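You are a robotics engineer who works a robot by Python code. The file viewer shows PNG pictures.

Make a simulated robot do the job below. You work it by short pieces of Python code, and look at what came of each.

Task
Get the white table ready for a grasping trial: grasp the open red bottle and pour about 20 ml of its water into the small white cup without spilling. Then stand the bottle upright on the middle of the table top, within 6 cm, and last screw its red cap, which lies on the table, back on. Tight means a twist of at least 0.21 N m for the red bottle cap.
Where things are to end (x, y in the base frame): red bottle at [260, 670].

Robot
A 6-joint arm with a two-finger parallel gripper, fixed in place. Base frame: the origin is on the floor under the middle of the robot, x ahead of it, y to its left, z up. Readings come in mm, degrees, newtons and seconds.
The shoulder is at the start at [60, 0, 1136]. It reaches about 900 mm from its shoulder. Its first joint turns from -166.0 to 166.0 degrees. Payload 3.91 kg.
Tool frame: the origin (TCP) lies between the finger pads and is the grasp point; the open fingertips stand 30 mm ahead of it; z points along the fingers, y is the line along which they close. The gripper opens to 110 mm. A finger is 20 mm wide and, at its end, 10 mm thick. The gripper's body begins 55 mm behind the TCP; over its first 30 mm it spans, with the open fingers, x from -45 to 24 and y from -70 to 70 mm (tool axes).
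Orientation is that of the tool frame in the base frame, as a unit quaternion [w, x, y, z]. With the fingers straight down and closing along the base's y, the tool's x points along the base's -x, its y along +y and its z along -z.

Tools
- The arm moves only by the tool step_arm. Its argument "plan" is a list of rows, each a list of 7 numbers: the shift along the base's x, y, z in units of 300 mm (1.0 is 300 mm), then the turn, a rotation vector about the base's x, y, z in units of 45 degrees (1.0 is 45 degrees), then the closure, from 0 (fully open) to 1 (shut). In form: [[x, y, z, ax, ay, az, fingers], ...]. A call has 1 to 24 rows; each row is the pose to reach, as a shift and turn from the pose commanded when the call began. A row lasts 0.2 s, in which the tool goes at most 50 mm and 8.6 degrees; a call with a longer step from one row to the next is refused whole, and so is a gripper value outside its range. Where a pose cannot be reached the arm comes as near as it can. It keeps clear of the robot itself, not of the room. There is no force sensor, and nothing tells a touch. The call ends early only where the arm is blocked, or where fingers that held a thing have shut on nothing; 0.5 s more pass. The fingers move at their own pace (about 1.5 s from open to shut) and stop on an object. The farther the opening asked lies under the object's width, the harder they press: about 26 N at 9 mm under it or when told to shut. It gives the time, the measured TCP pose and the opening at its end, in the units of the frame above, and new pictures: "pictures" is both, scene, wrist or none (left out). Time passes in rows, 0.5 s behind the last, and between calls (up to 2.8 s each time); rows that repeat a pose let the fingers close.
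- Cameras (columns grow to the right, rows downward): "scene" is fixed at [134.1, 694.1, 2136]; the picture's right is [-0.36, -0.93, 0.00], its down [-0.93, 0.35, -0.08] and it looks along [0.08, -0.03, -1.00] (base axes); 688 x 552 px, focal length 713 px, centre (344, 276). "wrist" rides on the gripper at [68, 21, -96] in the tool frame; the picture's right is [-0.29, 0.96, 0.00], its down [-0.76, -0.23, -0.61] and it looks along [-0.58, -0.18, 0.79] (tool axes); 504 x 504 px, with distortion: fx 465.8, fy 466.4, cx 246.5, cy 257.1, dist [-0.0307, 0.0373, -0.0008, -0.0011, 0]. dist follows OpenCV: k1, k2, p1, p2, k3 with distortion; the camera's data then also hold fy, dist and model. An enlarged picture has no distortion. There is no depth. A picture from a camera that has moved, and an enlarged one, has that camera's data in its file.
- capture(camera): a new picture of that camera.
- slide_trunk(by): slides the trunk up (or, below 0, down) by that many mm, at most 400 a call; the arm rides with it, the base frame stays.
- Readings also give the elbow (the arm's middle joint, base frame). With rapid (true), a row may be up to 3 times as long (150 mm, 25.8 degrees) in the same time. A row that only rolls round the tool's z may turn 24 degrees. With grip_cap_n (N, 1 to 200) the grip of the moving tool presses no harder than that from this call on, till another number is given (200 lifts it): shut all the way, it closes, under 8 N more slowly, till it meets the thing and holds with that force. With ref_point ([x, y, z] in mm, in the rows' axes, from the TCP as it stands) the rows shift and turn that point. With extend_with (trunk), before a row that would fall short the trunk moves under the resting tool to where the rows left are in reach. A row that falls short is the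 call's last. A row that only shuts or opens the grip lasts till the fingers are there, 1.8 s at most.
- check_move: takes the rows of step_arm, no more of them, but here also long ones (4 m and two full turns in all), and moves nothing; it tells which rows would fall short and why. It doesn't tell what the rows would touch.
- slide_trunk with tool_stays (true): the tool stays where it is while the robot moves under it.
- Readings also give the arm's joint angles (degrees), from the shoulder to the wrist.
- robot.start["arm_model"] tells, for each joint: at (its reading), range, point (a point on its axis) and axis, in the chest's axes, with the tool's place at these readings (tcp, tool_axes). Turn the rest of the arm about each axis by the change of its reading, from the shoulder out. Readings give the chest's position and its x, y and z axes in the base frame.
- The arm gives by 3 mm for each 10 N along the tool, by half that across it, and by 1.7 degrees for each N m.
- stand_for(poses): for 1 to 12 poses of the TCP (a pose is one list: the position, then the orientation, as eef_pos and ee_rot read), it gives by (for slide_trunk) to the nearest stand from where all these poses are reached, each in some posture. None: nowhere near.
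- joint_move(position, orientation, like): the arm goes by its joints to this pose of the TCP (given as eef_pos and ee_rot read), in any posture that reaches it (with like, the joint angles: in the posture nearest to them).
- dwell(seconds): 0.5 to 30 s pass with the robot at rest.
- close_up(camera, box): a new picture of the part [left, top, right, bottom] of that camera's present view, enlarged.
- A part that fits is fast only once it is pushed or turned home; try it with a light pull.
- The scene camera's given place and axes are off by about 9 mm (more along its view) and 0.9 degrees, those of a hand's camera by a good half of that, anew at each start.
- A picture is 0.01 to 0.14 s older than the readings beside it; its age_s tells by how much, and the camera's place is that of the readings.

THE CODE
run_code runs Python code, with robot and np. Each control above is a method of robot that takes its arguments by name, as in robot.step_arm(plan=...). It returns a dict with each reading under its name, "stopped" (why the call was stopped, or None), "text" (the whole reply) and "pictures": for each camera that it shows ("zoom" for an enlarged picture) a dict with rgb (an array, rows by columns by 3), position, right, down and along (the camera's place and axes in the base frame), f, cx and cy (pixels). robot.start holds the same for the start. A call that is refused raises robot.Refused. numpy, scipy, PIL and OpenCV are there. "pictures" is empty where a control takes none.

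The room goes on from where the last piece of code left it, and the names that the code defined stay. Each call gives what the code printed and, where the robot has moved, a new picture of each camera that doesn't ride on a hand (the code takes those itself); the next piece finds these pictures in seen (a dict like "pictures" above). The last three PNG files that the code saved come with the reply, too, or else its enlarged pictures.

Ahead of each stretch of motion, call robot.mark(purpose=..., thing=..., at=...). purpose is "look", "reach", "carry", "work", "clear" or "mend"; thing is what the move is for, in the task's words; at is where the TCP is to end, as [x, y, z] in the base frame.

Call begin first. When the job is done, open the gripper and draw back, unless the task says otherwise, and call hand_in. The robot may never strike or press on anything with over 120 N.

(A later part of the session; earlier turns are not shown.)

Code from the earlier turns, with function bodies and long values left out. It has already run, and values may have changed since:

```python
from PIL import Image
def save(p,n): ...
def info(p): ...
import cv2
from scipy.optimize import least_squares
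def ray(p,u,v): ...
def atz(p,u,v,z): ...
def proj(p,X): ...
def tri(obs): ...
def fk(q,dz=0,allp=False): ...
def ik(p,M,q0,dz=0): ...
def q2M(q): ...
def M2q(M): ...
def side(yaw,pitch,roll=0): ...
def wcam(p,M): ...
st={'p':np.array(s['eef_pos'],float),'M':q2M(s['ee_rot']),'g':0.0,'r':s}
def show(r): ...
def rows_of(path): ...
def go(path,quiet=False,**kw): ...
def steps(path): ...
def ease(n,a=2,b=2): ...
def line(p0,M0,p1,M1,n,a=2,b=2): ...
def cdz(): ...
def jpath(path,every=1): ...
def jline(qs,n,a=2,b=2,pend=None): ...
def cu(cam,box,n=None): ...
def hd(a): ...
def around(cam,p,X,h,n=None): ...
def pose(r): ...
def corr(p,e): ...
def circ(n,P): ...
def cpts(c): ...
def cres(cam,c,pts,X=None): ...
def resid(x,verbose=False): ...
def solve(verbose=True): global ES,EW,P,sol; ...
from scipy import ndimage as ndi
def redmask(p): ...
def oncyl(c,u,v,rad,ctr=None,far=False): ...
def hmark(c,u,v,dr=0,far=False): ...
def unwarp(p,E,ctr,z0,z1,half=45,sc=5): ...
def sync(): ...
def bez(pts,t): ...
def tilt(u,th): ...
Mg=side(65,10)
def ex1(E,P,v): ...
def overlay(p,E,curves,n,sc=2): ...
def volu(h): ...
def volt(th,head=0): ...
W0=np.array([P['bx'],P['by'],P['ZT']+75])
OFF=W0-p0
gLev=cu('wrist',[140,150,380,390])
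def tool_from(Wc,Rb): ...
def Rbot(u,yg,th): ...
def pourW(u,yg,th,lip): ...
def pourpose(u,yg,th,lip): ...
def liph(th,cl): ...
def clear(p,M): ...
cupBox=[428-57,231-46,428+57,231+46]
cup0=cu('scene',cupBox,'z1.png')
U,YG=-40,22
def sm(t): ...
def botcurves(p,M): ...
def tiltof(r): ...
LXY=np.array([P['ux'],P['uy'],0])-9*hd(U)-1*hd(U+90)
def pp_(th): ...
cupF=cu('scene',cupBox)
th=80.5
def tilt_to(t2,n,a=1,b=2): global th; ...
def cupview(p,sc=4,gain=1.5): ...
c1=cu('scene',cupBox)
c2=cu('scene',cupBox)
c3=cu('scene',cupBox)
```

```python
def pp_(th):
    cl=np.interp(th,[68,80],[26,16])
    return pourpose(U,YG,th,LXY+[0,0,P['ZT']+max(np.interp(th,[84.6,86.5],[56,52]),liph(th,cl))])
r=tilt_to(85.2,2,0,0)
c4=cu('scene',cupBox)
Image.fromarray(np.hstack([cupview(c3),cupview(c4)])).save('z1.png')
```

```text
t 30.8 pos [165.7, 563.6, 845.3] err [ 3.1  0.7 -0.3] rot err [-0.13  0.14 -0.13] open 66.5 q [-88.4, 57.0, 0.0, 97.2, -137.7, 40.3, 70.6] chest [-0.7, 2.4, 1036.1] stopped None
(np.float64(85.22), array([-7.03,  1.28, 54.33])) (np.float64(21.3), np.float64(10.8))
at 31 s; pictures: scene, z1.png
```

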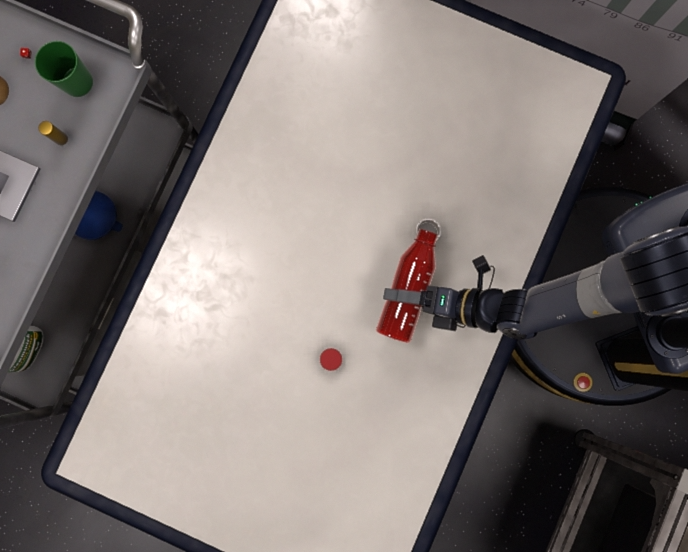

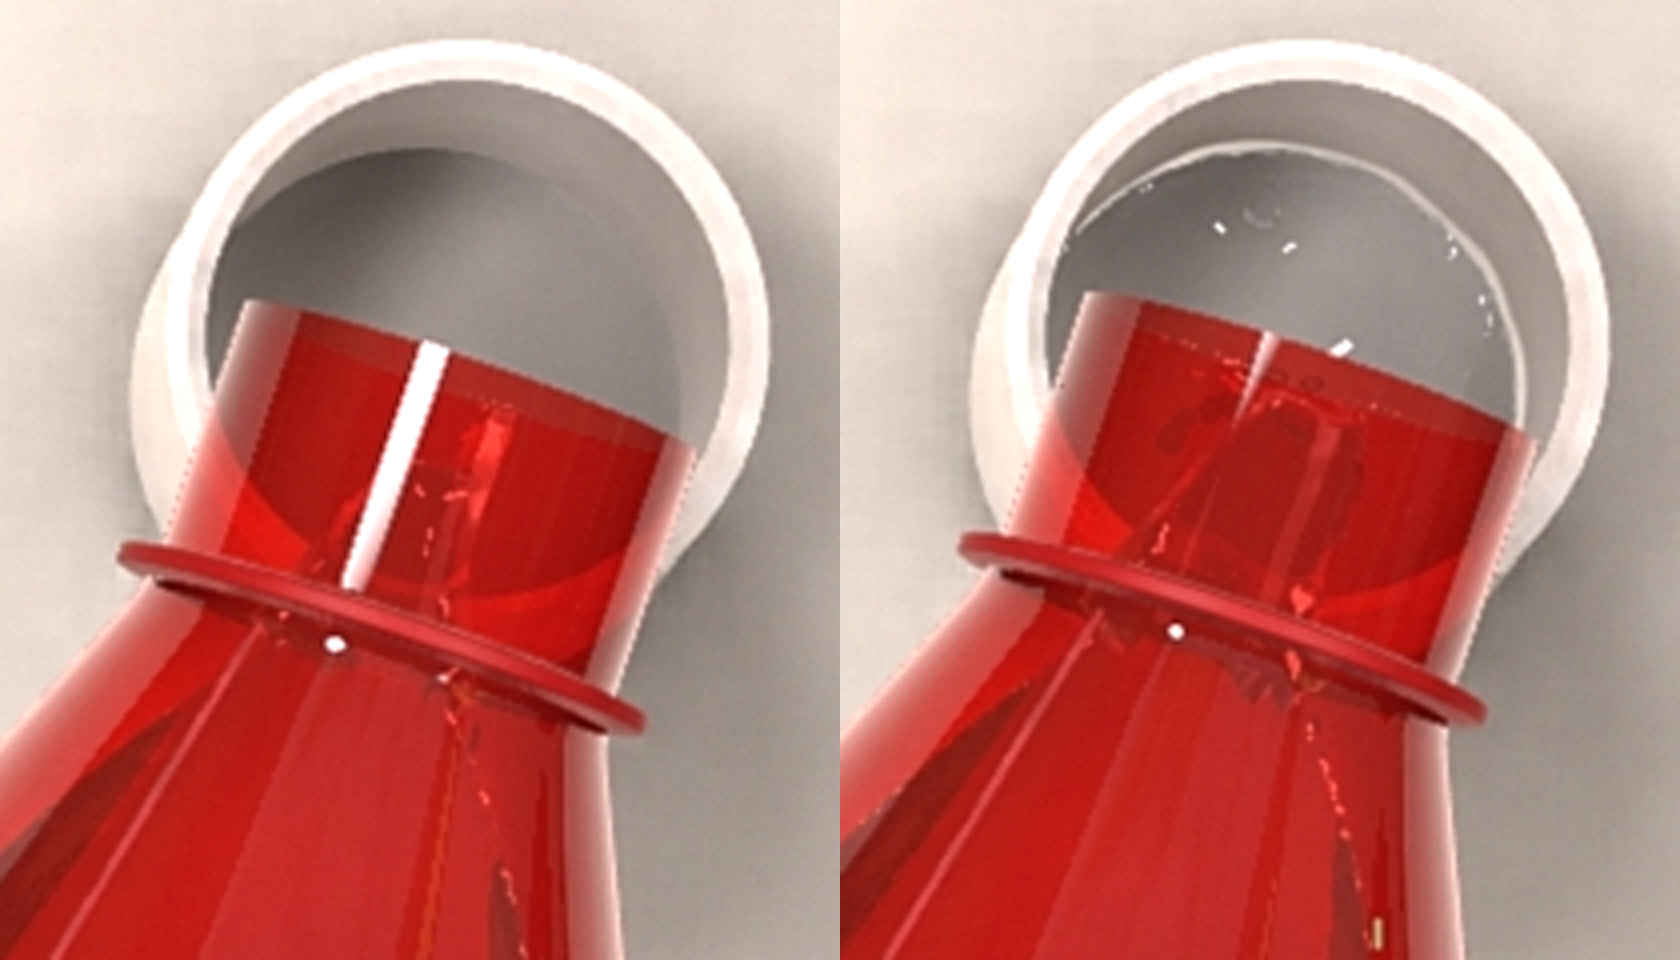

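```python
c5=cu('scene',cupBox)
cs_=corr(c5,ES); faraz=np.degrees(np.arctan2(P['uy']-cs_['position'][1],P['ux']-cs_['position'][0]))
HS=np.arange(-10,45,.25)
def wallprof(p,rad=None):
    rad=P['ui'] if rad is None else rad
    c=corr(p,ES);g=p['rgb'].astype(float).mean(2);a=np.radians(faraz+np.linspace(-45,45,61));o=[]
    for h in HS:
        uv=proj(c,np.stack([P['ux']+rad*np.cos(a),P['uy']+rad*np.sin(a),np.full_like(a,P['ZT']+h)],1))
        o.append(np.mean(ndi.map_coordinates(g,[uv[:,1],uv[:,0]],order=1)))
    o=np.array(o); return o/o[HS>38].mean()
for p in (c3,c4,c5): print((wallprof(p)[::4]*100).round().astype(int))
print(HS[::4].astype(int))
Image.fromarray(np.hstack([cupview(c4),cupview(c5)])).save('z1.png')
```

```text
[ 50  50  50  50  50  50  50  50  50  50  50  50  51  52  54  55  56  56  56  56  57  57  57  58  58  58  59  59  59  59  60  60  60  60  60  60  60  60  60
  60  60  60  60  63  71  83  94  99 100  99  99  99  99 100 102]
[ 53  53  53  53  54  54  54  53  53  54  56  61  67  73  76  74  68  62  58  56  56  57  57  57  58  58  58  59  59  59  59  59  60  60  60  60  60  59  59
  60  60  60  60  63  71  83  94  99 100  99  99  99  99 100 102]
[ 50  50  50  50  50  50  50  50  50  50  50  50  50  51  51  51  52  56  62  66  70  70  66  61  58  57  58  58  58  58  58  59  59  59  59  59  59  59  59
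  59  59  59  59  62  70  83  94  99 100  99  99  99  99 100 102]
[-10  -9  -8  -7  -6  -5  -4  -3  -2  -1   0   1   2   3   4   5   6   7   8   9  10  11  12  13  14  15  16  17  18  19  20  21  22  23  24  25  26  27  28
  29  30  31  32  33  34  35  36  37  38  39  40  41  42  43  44]
at 34 s; pictures: z1.png
```

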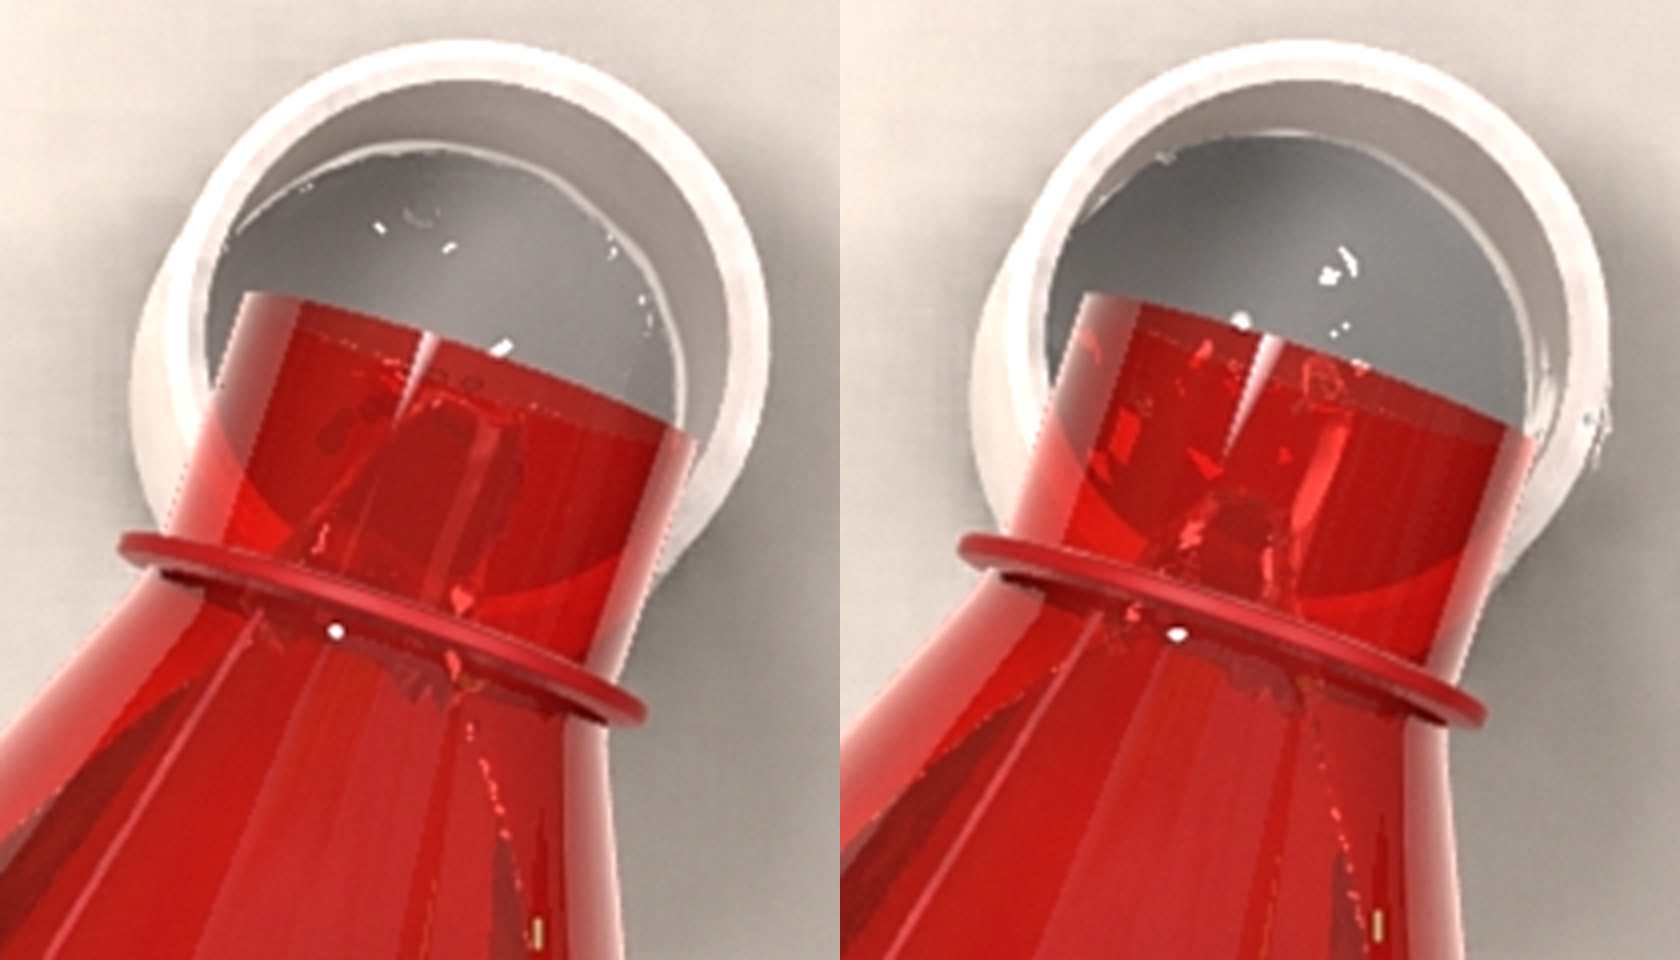

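```python
ref=wallprof(c3); AREA=np.pi*P['ui']**2/1000
def level(p):
    o=wallprof(p); d=o-np.maximum(ref,.56); m=(HS>2)&(HS<32); i=np.argmax(np.where(m,d,-1))
    k=m&(abs(HS-HS[i])<4)&(d>d[i]*.5)
    return float((HS[k]*d[k]).sum()/d[k].sum()),float(HS[k].max()),float(d[i])
pics=[]
def meas():
    p=cu('scene',cupBox); pics.append(p); pk,ed,amp=level(p); v=((pk+ed)/2-3.5)*AREA
    print('peak %.1f edge %.1f amp %.2f vol %.1f'%(pk,ed,amp,v)); return v,amp
v,amp=meas()
if v<18.5 and amp>.04:
    r=tilt_to(th+min(.45,(20-v)/22),2,0,0); vp=v; v,amp=meas()
    for i in range(6):
        if v+0.7*max(0,v-vp)>=19.6 or amp<.04: break
        if i>1 and v-vp<.15: break
        r=robot.dwell(seconds=.5); st['r']=r; print(r['clock'],tiltof(r)); vp=v; v,amp=meas()
    done=v+0.7*max(0,v-vp)>=19.0 or amp<.04
else: done=True
if done:
    r=tilt_to(82,3,0,1); meas()
Image.fromarray(np.hstack([cupview(p,2) for p in pics[:2]+pics[-2:]])).save('z1.png')
```

```text
peak 13.1 edge 15.0 amp 0.16 vol 13.8
t 36.9 pos [164.1, 563.1, 845.8] err [1.5 0.2 0.1] rot err [-0.31 -0.08 -0.13] open 66.5 q [-88.5, 56.8, 0.0, 97.2, -137.6, 40.2, 70.4] chest [-0.8, 2.4, 1036.1] stopped None
(np.float64(85.22), array([-7.93, -0.13, 54.83])) (np.float64(21.8), np.float64(11.3))
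peak 13.6 edge 15.2 amp 0.13 vol 14.3
37.5 (np.float64(85.22), array([-7.93, -0.13, 54.73]))
peak 13.6 edge 15.2 amp 0.16 vol 14.3
38.0 (np.float64(85.22), array([-7.93, -0.13, 54.63]))
peak 13.6 edge 15.2 amp 0.13 vol 14.3
at 38 s; pictures: scene, z1.png
```

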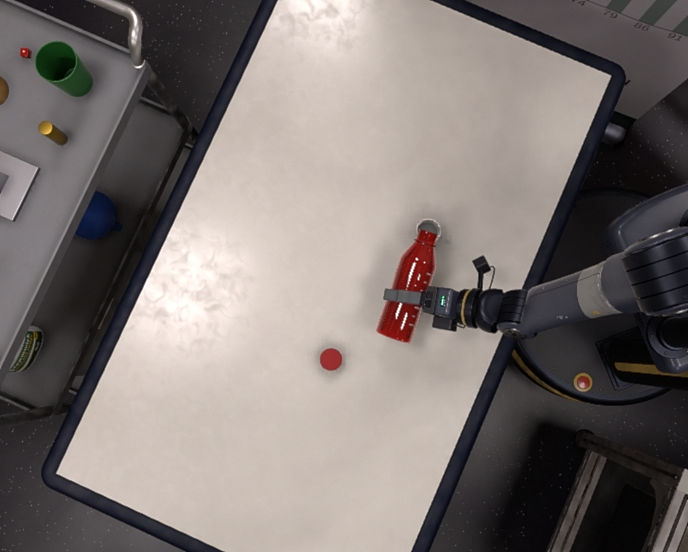

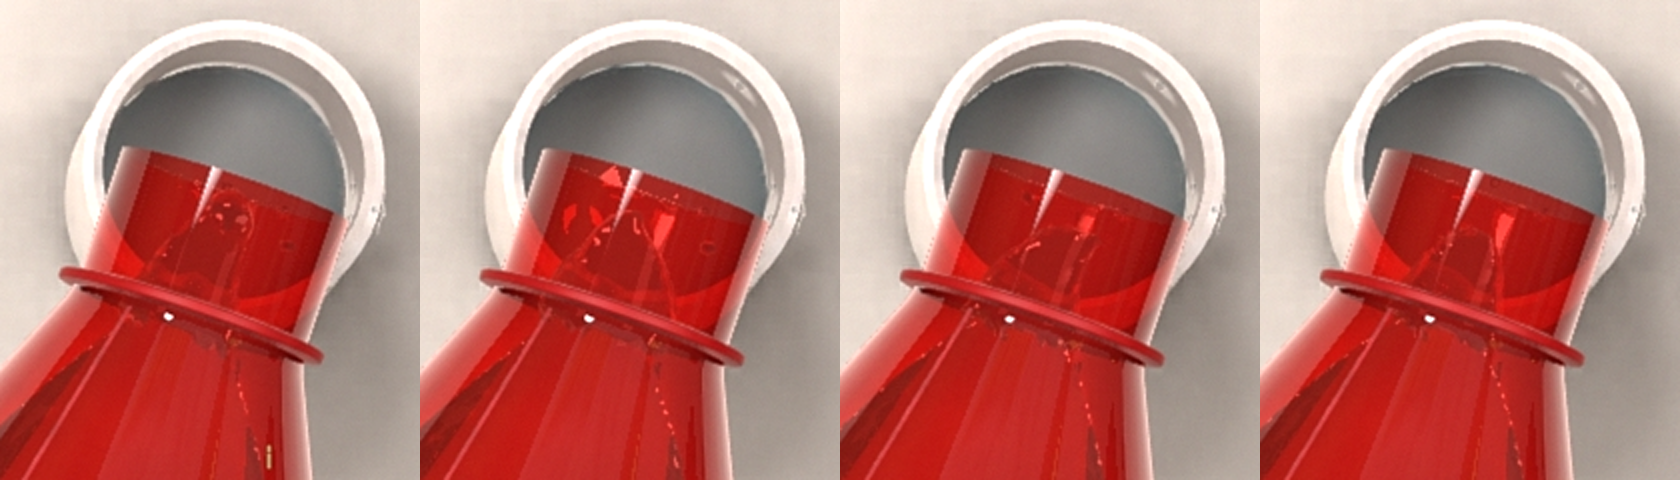

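```python
v,amp=meas()
im=cv2.resize(pics[-1]['rgb'][150:450,220:560].astype(np.uint8),None,fx=3,fy=3,interpolation=cv2.INTER_CUBIC)
im0=cv2.resize(c4['rgb'][150:450,220:560].astype(np.uint8),None,fx=3,fy=3,interpolation=cv2.INTER_CUBIC)
Image.fromarray(np.hstack([im0,im])).save('z1.png')
```

```text
peak 13.7 edge 15.2 amp 0.15 vol 14.3
at 39 s; pictures: none, as the robot has not moved
```

View /workdir/runs/start0/z1.png

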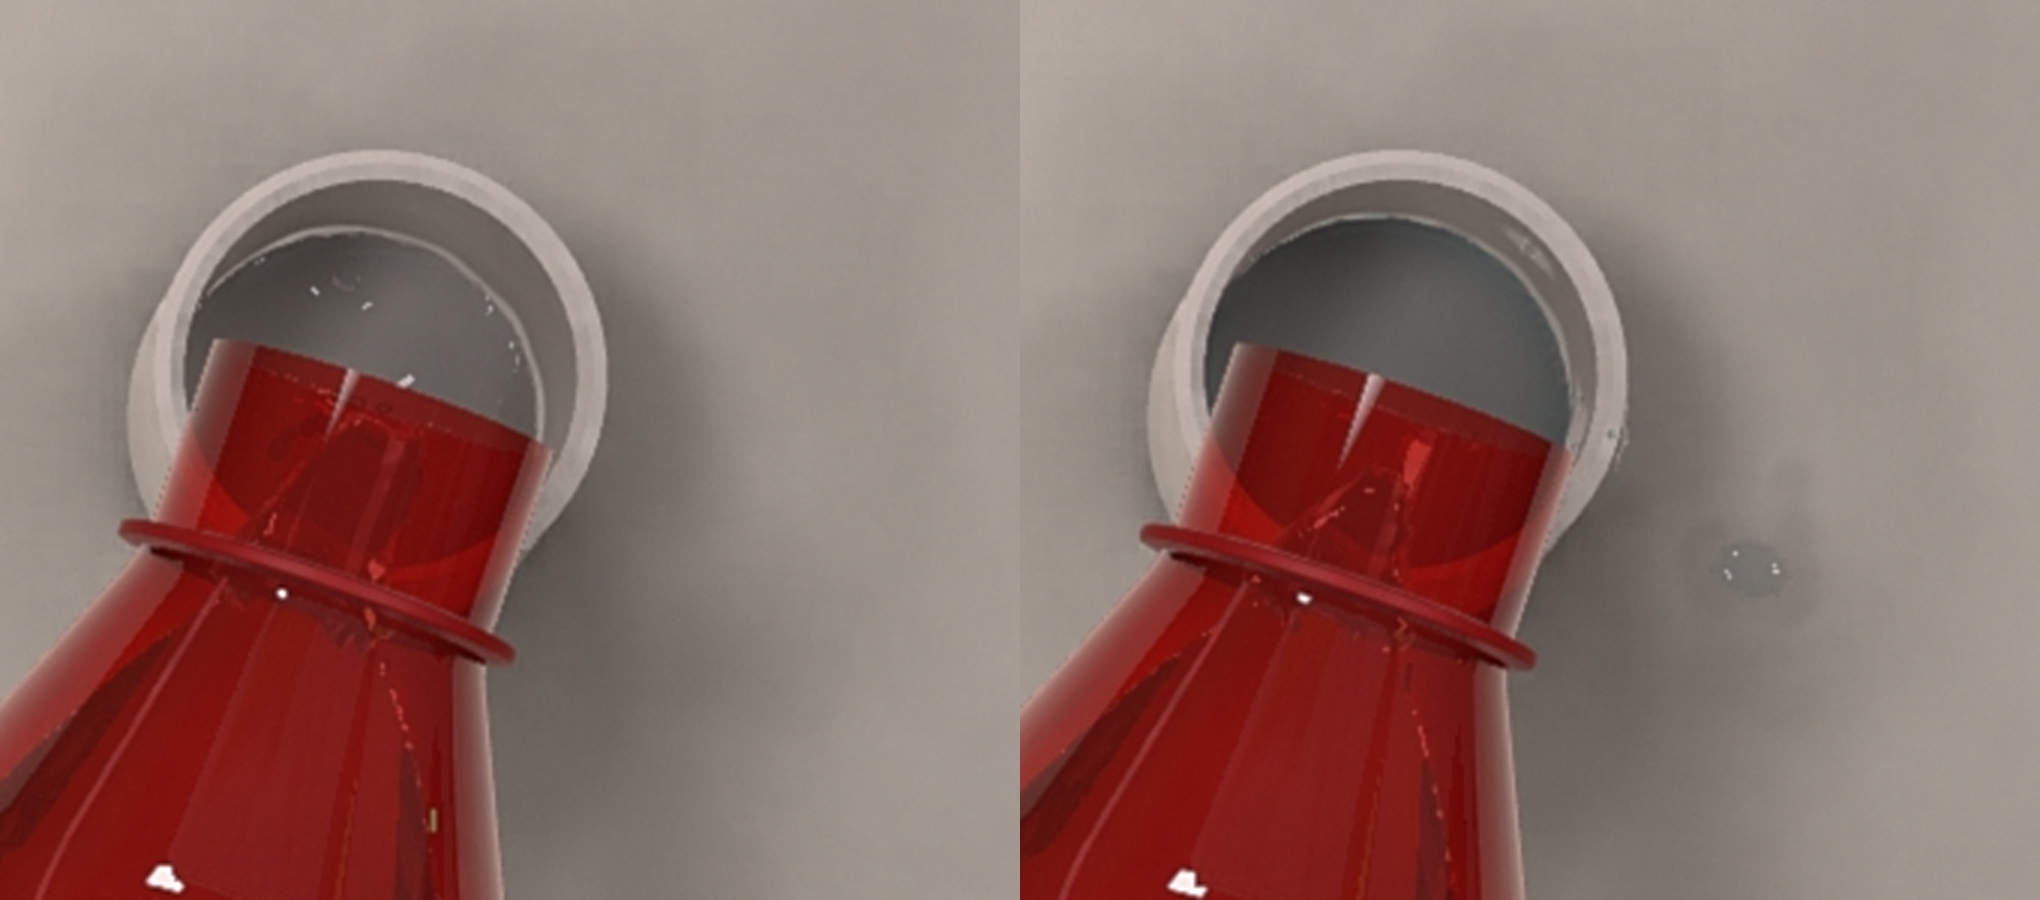

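```python
th0=th
def pp_(th):
    cl=np.interp(th,[68,80],[26,16])
    return pourpose(U,YG,th,LXY+[0,0,P['ZT']+max(np.interp(th,[84.6,th0,th0+.25],[56,54.1,52]),liph(th,cl))])
pics=[]
r=tilt_to(th+.25,2,0,0); vp=v; v,amp=meas()
for i in range(7):
    if v+0.7*max(0,v-vp)>=19.8 or amp<.04: break
    if i>0 and v-vp<.1: break
    r=robot.dwell(seconds=.5); st['r']=r; print(r['clock'],tiltof(r)); vp=v; v,amp=meas()
done=v+0.7*max(0,v-vp)>=19.3 or amp<.04
if done:
    r=tilt_to(82,3,0,1); meas()
Image.fromarray(np.hstack([cupview(p,2) for p in pics[:2]+pics[-2:]])).save('z1.png')
```

```text
t 39.6 pos [164.9, 564.4, 842.3] err [ 2.3  1.6 -1.8] rot err [ 0.02 -0.04 -0.06] open 66.5 q [-88.4, 57.3, 0.0, 97.2, -138.7, 40.8, 71.9] chest [-0.8, 2.4, 1036.1] stopped None
(np.float64(85.72), array([-8.25,  1.51, 50.25])) (np.float64(19.0), np.float64(7.8))
peak 14.9 edge 15.8 amp 0.04 vol 15.4
40.2 (np.float64(85.74), array([-8.26,  1.68, 50.28]))
peak 26.8 edge 29.0 amp 0.02 vol 31.8
t 41.2 pos [164.3, 565.0, 842.4] err [ 2.   1.9 -1.4] rot err [ 0.03  0.18 -0.1 ] open 66.5 q [-89.2, 57.4, 0.0, 96.3, -134.2, 40.5, 65.3] chest [-0.8, 2.4, 1036.1] stopped None
(np.float64(82.16), array([-8.65,  1.53, 58.26])) (np.float64(14.6), np.float64(7.4))
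peak 26.6 edge 29.5 amp 0.03 vol 32.1
at 41 s; pictures: scene, z1.png
```

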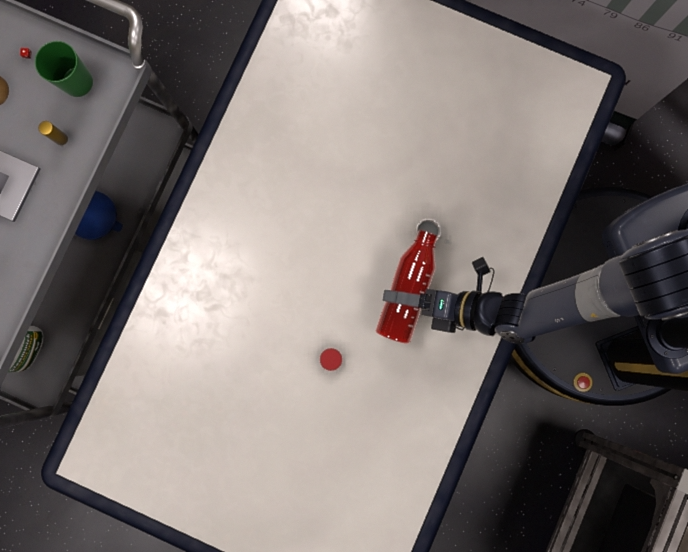

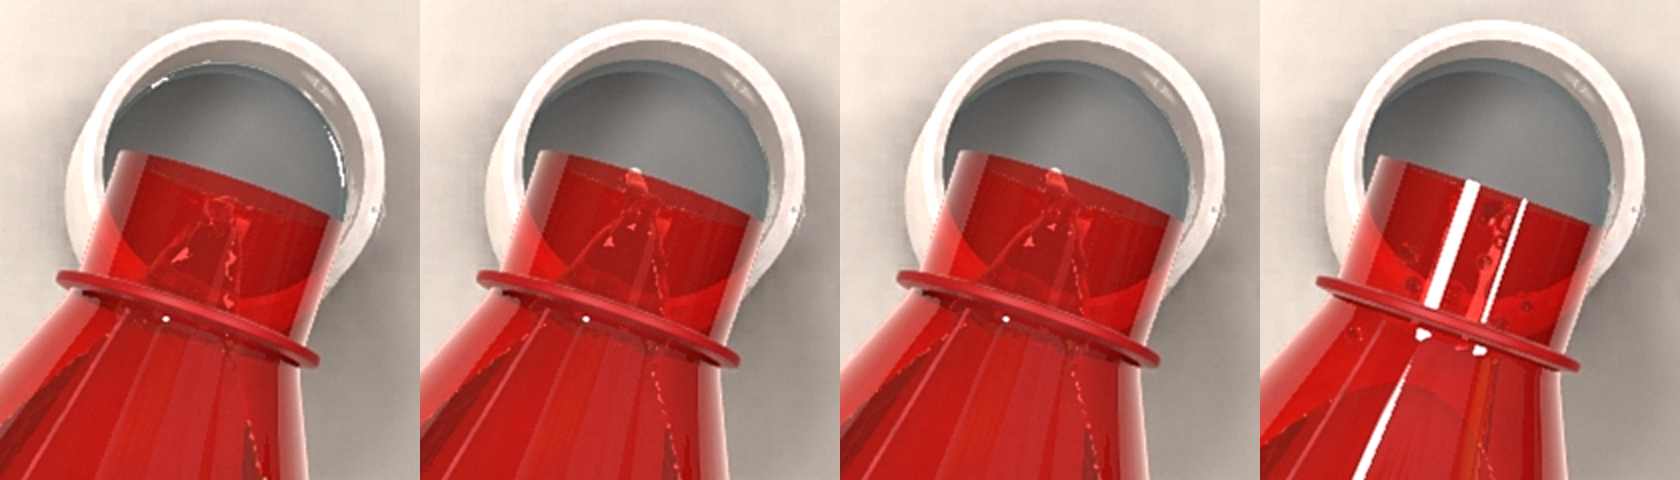

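```python
def wallrgb(p,span=40):
    c=corr(p,ES);g=p['rgb'].astype(float);a=np.radians(faraz+np.linspace(-span,span,61));o=[]
    for h in HS:
        uv=proj(c,np.stack([P['ux']+P['ui']*np.cos(a),P['uy']+P['ui']*np.sin(a),np.full_like(a,P['ZT']+h)],1))
        o.append([np.median(ndi.map_coordinates(g[...,k],[uv[:,1],uv[:,0]],order=1)) for k in range(3)])
    o=np.array(o); return o/o[HS>38].mean(0)
c6=cu('scene',cupBox)
print(HS[40:-20:4].astype(int))
for p in (c3,c5,pics[0],pics[1],pics[-1],c6):
    o=wallrgb(p); print((o[40:-20:4,0]*100).round().astype(int)); print(((o[40:-20:4,2]/o[40:-20:4,0]-1)*100).round().astype(int)); print()
Image.fromarray(np.hstack([cupview(pics[1]),cupview(c6)])).save('z2.png')
```

```text
[ 0  1  2  3  4  5  6  7  8  9 10 11 12 13 14 15 16 17 18 19 20 21 22 23 24 25 26 27 28 29 30 31 32 33 34 35 36 37 38 39]
[ 56  56  57  58  58  58  58  59  59  59  60  60  60  61  61  61  61  61  61  62  62  62  62  62  62  62  62  61  61  62  62  61  61  62  69  84  97 100  99
  99]
[ 0 -1 -3 -3 -3 -4 -4 -4 -4 -3 -3 -4 -4 -4 -4 -4 -4 -4 -3 -4 -4 -4 -4 -4 -4 -4 -4 -4 -3 -4 -4 -4 -4 -4 -3 -1  0  0  0  0]

[53 53 53 53 53 54 56 59 66 73 73 72 66 62 59 59 59 60 60 60 60 60 60 60 60 60 60 60 60 60 60 60 60 61 68 84 97 99 99 99]
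[ 4  4  4  3  4  3  3  3  2  1  0 -1 -1 -3 -4 -4 -4 -4 -4 -4 -4 -4 -4 -4 -4 -5 -5 -5 -5 -4 -4 -4 -5 -5 -4 -1  0  0  0  0]

[44 44 44 43 43 43 43 42 41 40 39 38 39 45 54 58 57 59 59 59 60 60 60 61 61 60 61 61 61 61 61 60 60 61 68 83 96 99 99 99]
[11 12 11 11 11 11 11 12 13 14 15 14 13 10  8  4  2 -2 -3 -4 -4 -4 -4 -4 -4 -4 -4 -5 -4 -4 -4 -4 -4 -4 -3 -1  1  0  0  0]

[46 45 46 45 45 44 44 44 43 43 42 42 41 41 41 42 47 55 59 60 60 61 61 61 61 61 61 61 61 62 61 61 60 61 69 84 97 99 99 99]
[12 12 11 11 12 12 12 12 12 13 13 14 14 15 15 11  6  2 -1 -3 -4 -4 -4 -4 -4 -4 -4 -4 -5 -4 -4 -5 -4 -4 -3 -1  1  1  0  0]

[ 46  46  46  46  46  46  45  45  45  44  44  43  43  42  42  42  42  45  53  59  62  62  62  63  63  63  63  63  63  63  63  62  62  63  71  85  97 100  99
  99]
[10 11 11 11 12 11 12 11 11 12 13 14 14 14 15 14 13  8  3  1 -2 -3 -4 -4 -4 -4 -4 -4 -4 -3 -4 -4 -4 -4 -3 -1  0  0  1  0]

[ 46  46  46  46  46  45  45  45  45  44  44  43  43  42  42  42  42  45  52  59  62  62  62  63  63  63  63  63  63  63  63  62  62  63  71  84  97  99 100
  99]
[11 11 11 11 11 11 11 11 12 12 13 13 14 14 14 14 12  8  4  0 -2 -3 -4 -4 -4 -3 -4 -4 -4 -4 -4 -4 -4 -4 -3  0  0  0  0  0]
at 42 s; pictures: z2.png
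```

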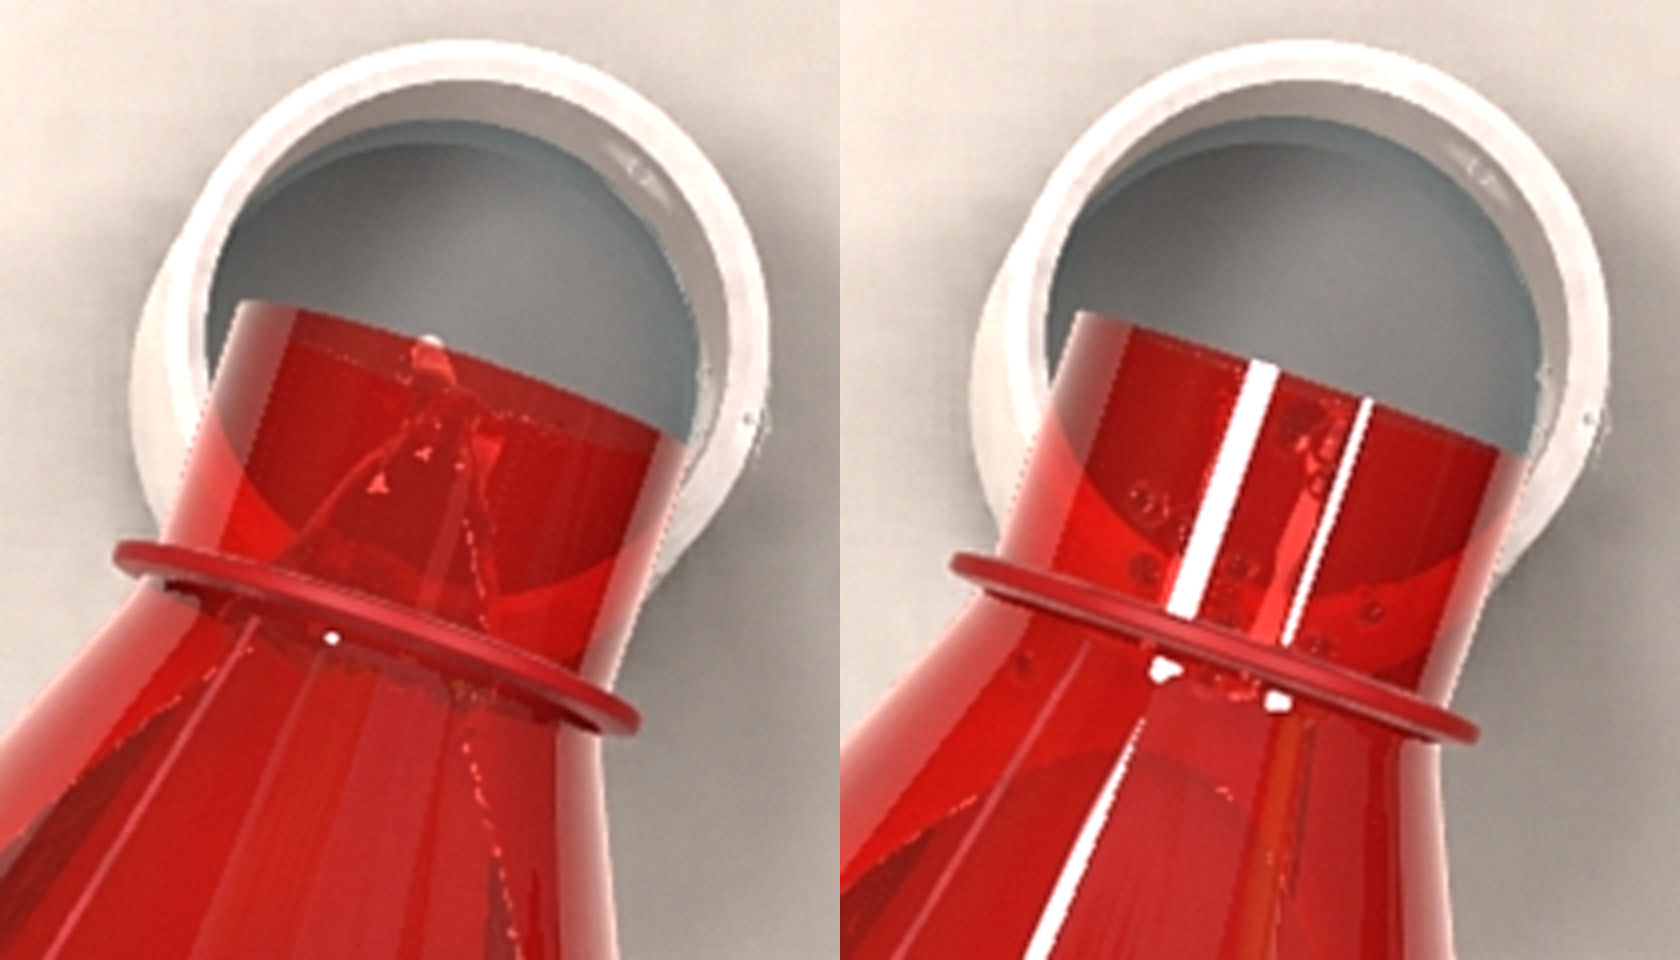

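```python
def edgeh(p,az,lo,hi):
    c=corr(p,ES);g=p['rgb'].astype(float)[...,0];a=np.radians(faraz+az+np.linspace(-6,6,15));o=[]
    for h in HS:
        uv=proj(c,np.stack([P['ux']+P['ui']*np.cos(a),P['uy']+P['ui']*np.sin(a),np.full_like(a,P['ZT']+h)],1))
        o.append(np.mean(ndi.map_coordinates(g,[uv[:,1],uv[:,0]],order=3)))
    d=ndi.gaussian_filter1d(np.array(o),3,order=1);m=(HS>lo)&(HS<hi);return float(HS[np.argmax(np.where(m,d,-99))])
for az in (-45,-30,-15,0,15,30,45): print(az,edgeh(cup0,az,-5,12),edgeh(c6,az,12,24),edgeh(c6,az,30,42))
YF=42
WF=np.array([260,670,W0[2]])
Wc0=st['p']+st['M']@Mg.T@OFF
n=24;path=[]
for t in ease(n,3,4):
    tht=82*(1-np.clip(t/.85,0,1))**1.15
    Wc=bez([Wc0,Wc0+[5,15,62],WF+[-15,-15,55],WF+[0,0,8]],t)
    path.append(tool_from(Wc,Rbot(U,YG+(YF-YG)*sm(t/.9),tht)))
print(steps(path).max(0))
for w in path: print(w[0].round(),clear(*w),tiltof({'eef_pos':w[0],'ee_rot':M2q(w[1])}) if (w[1]@Mg.T)[2,2]<.999 else '')
jpath(path,4);print(robot.check_move(plan=rows_of(path))['text'])
```

```text
-45 1.75 16.75 33.5
-30 2.0 17.5 34.0
-15 11.5 17.75 34.25
0 10.75 18.0 34.75
15 3.25 18.25 35.25
30 3.5 18.75 35.75
45 4.0 19.5 36.25
[8.94 5.35]
[162. 564. 846.] (np.float64(16.4), np.float64(10.9)) (np.float64(80.65), array([-9.25, -0.42, 65.28]))
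[163. 565. 850.] (np.float64(17.6), np.float64(15.0)) (np.float64(77.95), array([-9.92,  0.96, 75.67]))
[164. 568. 857.] (np.float64(19.2), np.float64(21.1)) (np.float64(73.94), array([-11.34,   3.59,  90.79]))
[166. 571. 864.] (np.float64(21.2), np.float64(28.9)) (np.float64(68.62), array([-14.01,   8.05, 110.03]))
[170. 576. 871.] (np.float64(22.9), np.float64(36.3)) (np.float64(63.36), array([-17.51,  13.48, 128.13]))
[173. 581. 877.] (np.float64(24.5), np.float64(42.6)) (np.float64(58.16), array([-21.81,  19.77, 145.  ]))
[178. 586. 882.] (np.float64(25.9), np.float64(45.6)) (np.float64(53.01), array([-26.85,  26.79, 160.55]))
[183. 592. 886.] (np.float64(27.1), np.float64(48.4)) (np.float64(47.93), array([-32.58,  34.43, 174.7 ]))
[188. 598. 890.] (np.float64(28.2), np.float64(51.0)) (np.float64(42.92), array([-38.92,  42.56, 187.39]))
[194. 604. 892.] (np.float64(29.1), np.float64(53.4)) (np.float64(37.99), array([-45.8 ,  51.07, 198.56]))
[200. 610. 894.] (np.float64(29.9), np.float64(55.7)) (np.float64(33.14), array([-53.14,  59.83, 208.17]))
[206. 617. 895.] (np.float64(30.4), np.float64(58.0)) (np.float64(28.38), array([-60.85,  68.73, 216.19]))
[212. 623. 896.] (np.float64(30.8), np.float64(60.2)) (np.float64(23.72), array([-68.84,  77.65, 222.59]))
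[218. 630. 896.] (np.float64(30.9), np.float64(62.2)) (np.float64(19.17), array([-77.  ,  86.46, 227.37]))
[224. 636. 894.] (np.float64(30.7), np.float64(64.0)) (np.float64(14.77), array([-85.24,  95.05, 230.53]))
[230. 641. 893.] (np.float64(30.2), np.float64(65.4)) (np.float64(10.53), array([-93.41, 103.29, 232.1 ]))
[236. 647. 890.] (np.float64(29.2), np.float64(66.4)) (np.float64(6.51), array([-101.36,  111.07,  232.09]))
[241. 652. 887.] (np.float64(27.6), np.float64(66.6)) (np.float64(2.8), array([-108.81,  118.27,  230.55]))
[245. 657. 882.] (np.float64(25.1), np.float64(65.3)) 
[250. 661. 877.] (np.float64(20.2), np.float64(60.4)) 
[252. 663. 873.] (np.float64(15.7), np.float64(55.9)) 
[254. 665. 869.] (np.float64(12.0), np.float64(52.2)) 
[255. 666. 867.] (np.float64(9.4), np.float64(49.6)) 
[256. 666. 865.] (np.float64(8.0), np.float64(48.3)) 
0 [162. 564. 846.] [ -90.   57.    0.   96. -132.   40.   62.] 0.0
4 [170. 576. 871.] [ -92.   56.    0.   91. -114.   43.   31.] 0.0
8 [188. 598. 890.] [ -92.   58.    0.   85. -110.   50.    6.] 0.0
12 [212. 623. 896.] [ -90.   62.    0.   80. -115.   53.  -12.] 0.0
16 [236. 647. 890.] [ -87.   66.    0.   74. -120.   54.  -27.] 0.0
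20 [252. 663. 873.] [ -85.   71.    0.   69. -122.   53.  -34.] 0.0
23 [256. 666. 865.] [ -85.   72.    0.   68. -123.   53.  -34.] 0.0
every row is in reach
at 42 s; pictures: scene
```

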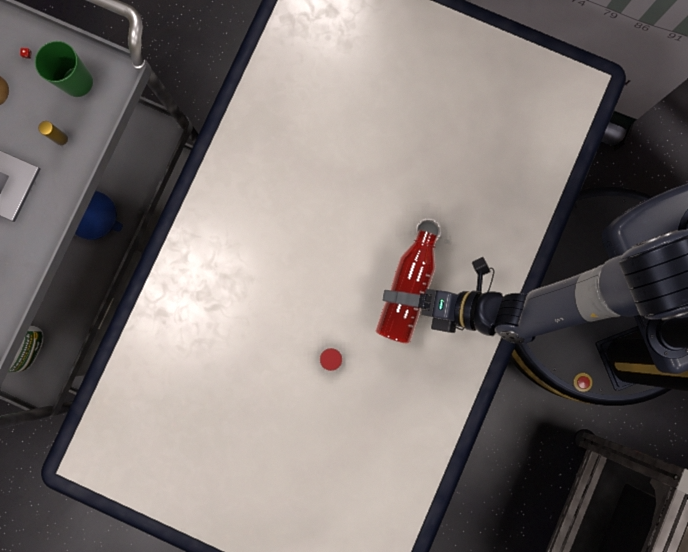

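```python
n=20;path=[]
for t in ease(n,2,5):
    tht=82*(1-np.clip(t/.87,0,1))**1.15
    Wc=bez([Wc0,Wc0+[5,15,62],WF+[-8,-8,55],WF+[0,0,.5]],t)
    path.append(tool_from(Wc,Rbot(U,YG+(YF-YG)*sm(t/.9),tht)))
print(steps(path).max(0),[clear(*w)[0] for w in path])
t=robot.check_move(plan=rows_of(path))['text']; assert 'every row' in t,t
robot.mark(purpose='carry',thing='red bottle',at=[float(x) for x in path[-1][0]])
rH=go(path); print(tiltof(rH)[0],clear(*pose(rH)))
wH=robot.capture(camera='wrist')['pictures']['wrist']
hLev=cu('wrist',[140,150,380,390])
Image.fromarray(np.hstack([gLev['rgb'],hLev['rgb']]).astype(np.uint8)).resize((2016,1008),Image.BICUBIC).save('z1.png')
```

```text
[11.57  6.5 ] [np.float64(16.9), np.float64(18.8), np.float64(21.4), np.float64(23.6), np.float64(25.5), np.float64(27.0), np.float64(28.2), np.float64(29.0), np.float64(29.5), np.float64(29.5), np.float64(29.1), np.float64(28.1), np.float64(26.4), np.float64(23.9), np.float64(20.3), np.float64(15.1), np.float64(9.7), np.float64(5.3), np.float64(2.1), np.float64(0.5)]
t 46.1 pos [256.5, 668.9, 857.2] err [ 1.   2.4 -0.5] rot err [-0.23  0.    0.21] open 66.5 q [-85.0, 73.2, 0.0, 66.8, -123.2, 53.4, -33.2] chest [-0.7, 2.7, 1036.1] stopped None
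0.23 (np.float64(-0.2), np.float64(40.2))
at 46 s; pictures: scene
```

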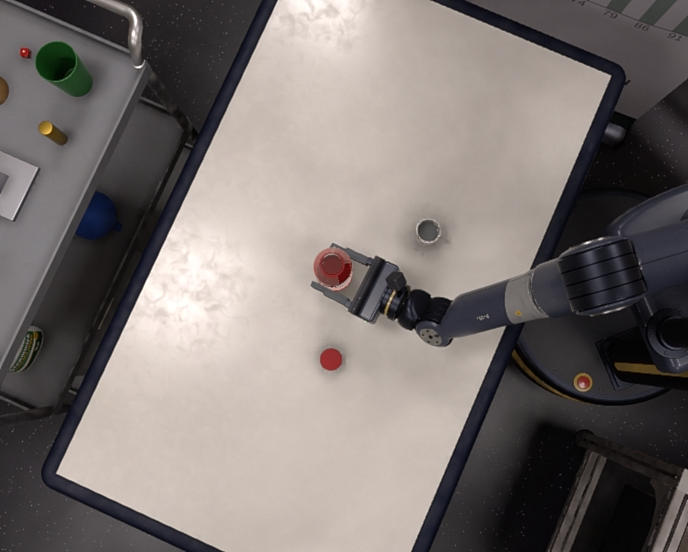

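```python
hLev=cu('wrist',[140,150,380,390])
Image.fromarray(np.hstack([gLev['rgb'],hLev['rgb']]).astype(np.uint8)).resize((2016,1008),Image.BICUBIC).save('lev.png')
c7=cu('scene',cupBox,'cup7.png')
```

```text
at 46 s; pictures: cup7.png
```

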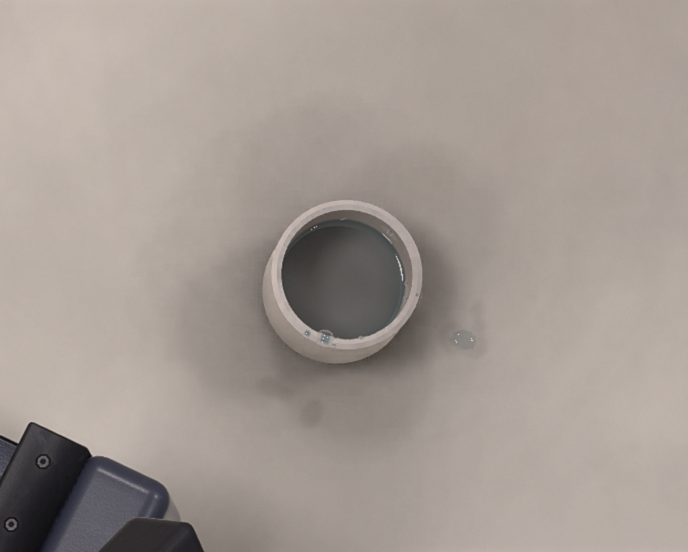

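View /workdir/runs/start0/lev.png

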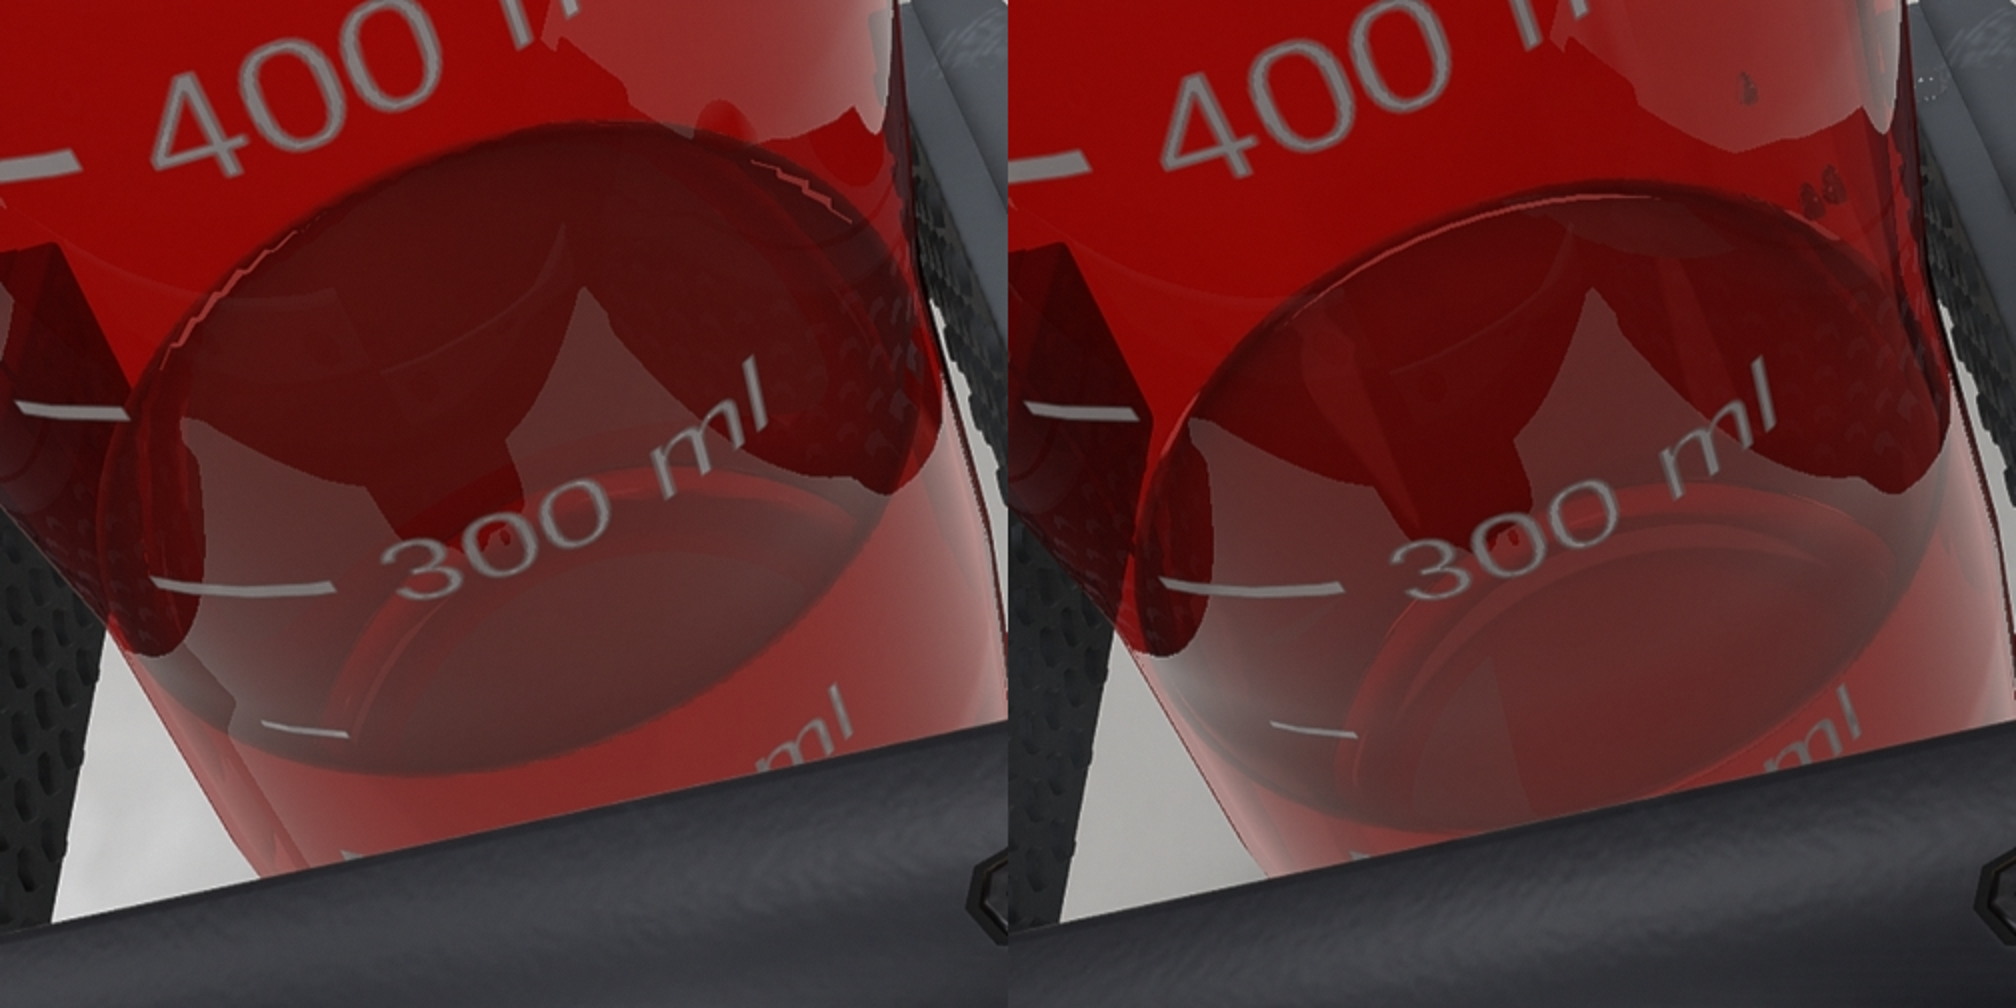

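```python
cg=corr(gLev,EW)
for pts in ([(590,121),(400,165),(200,305),(100,500),(240,740),(440,776),(700,687),(880,510),(800,175)],[(604,180),(400,235),(220,375),(126,560),(300,805),(470,832),(760,730),(900,580),(800,222)]):
    pts=np.array(pts)/2-.25
    f=least_squares(lambda x:cres(cg,(P['bx']+x[2]*hd(155)[0],P['by']+x[2]*hd(155)[1],P['ZT']+x[0],x[1]),pts),[72,30,0]);print(f.x,f.fun)
GA=np.array([[x,y,z] for x in (-10,10) for y in (-58,-42,42,58) for z in (31,0,-25,-50)]+[[x,y,z] for x in (-45,24) for y in (-70,-35,0,35,70) for z in (-48,-95)]+[[x,y,z] for x in (50,95) for y in (0,45) for z in (-85,-130)])
def dbot(p,M):
    X=p+GA@M.T; return round((np.hypot(X[:,0]-261,X[:,1]-672)-34).min()),round(X[:,2].min()-P['ZT'])
AZ0=57
def down(az): return side(az,90)
pc=np.array([P['px'],P['py'],P['ZT']+34.])
pa=st['p'].copy(); pcv=pc+[0,0,38]
n=18;path=[]
for t in ease(n,2,3):
    p=bez([pa,pa-125*hd(YF)+[0,0,10],pa-170*hd(YF)+[-15,60,35],pcv+[0,-15,40],pcv],t)
    k=np.clip((t-.14)/.80,0,1);k=.6*k+.4*sm(k)
    path.append((p,side(YF+(AZ0-YF)*k,10+80*k),0.2+0.22*sm((t-.4)/.5)))
print(steps(path).max(0));print([dbot(w[0],w[1]) for w in path]);jpath(path,2)
print(robot.check_move(plan=rows_of(path))['text'])
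print(ik(np.array([261,672,1030.]),down(AZ0),[-73,50,0,50,0,80,-160],cdz()))
```

```text
[74.97 30.51 -0.2 ] [ 0.23 -0.09 -0.34  0.08  0.14  0.13 -0.36  0.08  0.04]
[68.03 30.95 -0.41] [ 0.14 -0.35 -0.56  0.65 -0.07 -0.12 -0.19  0.15  0.15]
[24.83  7.87]
[(9, 42), (7, 44), (13, 47), (23, 54), (31, 63), (38, 72), (43, 72), (44, 72), (44, 72), (45, 71), (43, 69), (46, 67), (48, 64), (47, 60), (50, 54), (53, 48), (54, 44), (55, 41)]
0 [248. 660. 859.] [ -86.   72.    0.   69. -123.   55.  -32.] 0.0
2 [212. 634. 864.] [ -90.   69.    0.   76. -121.   59.  -30.] 0.0
4 [177. 622. 871.] [ -93.   63.    0.   80. -113.   51.  -36.] 0.0
6 [151. 628. 878.] [-93.  58.   0.  78. -95.  39. -54.] 0.0
8 [133. 646. 882.] [-92.  57.   0.  70. -58.  33. -92.] 0.0
10 [121. 673. 883.] [ -90.   61.    0.   54.  -24.   45. -128.] 0.0
12 [115. 701. 878.] [ -88.   72.    0.   29.   -8.   68. -144.] 0.0
14 [113. 725. 866.] [ -86.   86.    0.    2.   -1.   87. -150.] 14.5
16 [113. 735. 856.] [ -86.   87.    0.    2.    0.   86. -151.] 25.9
17 [113. 736. 853.] [ -86.   87.    0.    2.    0.   85. -151.] 26.6
would fall short: row 15, 16, 17, 18 (row 15: joint 3 at its end (1 is at the shoulder); short by 11.0 mm and 4.0 degrees; no clear posture reaches the last pose from here; it does with the tool turned by [29.0, 6.0, 0.0] degrees about the base axes; with extend_with the robot looks for a place from which the rows are in reach)
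(array([ -73.37,   72.91,    0.  ,    2.  ,    0.  ,  100.91, -163.62]), np.float64(20.58535554287774))
at 46 s; pictures: scene
```

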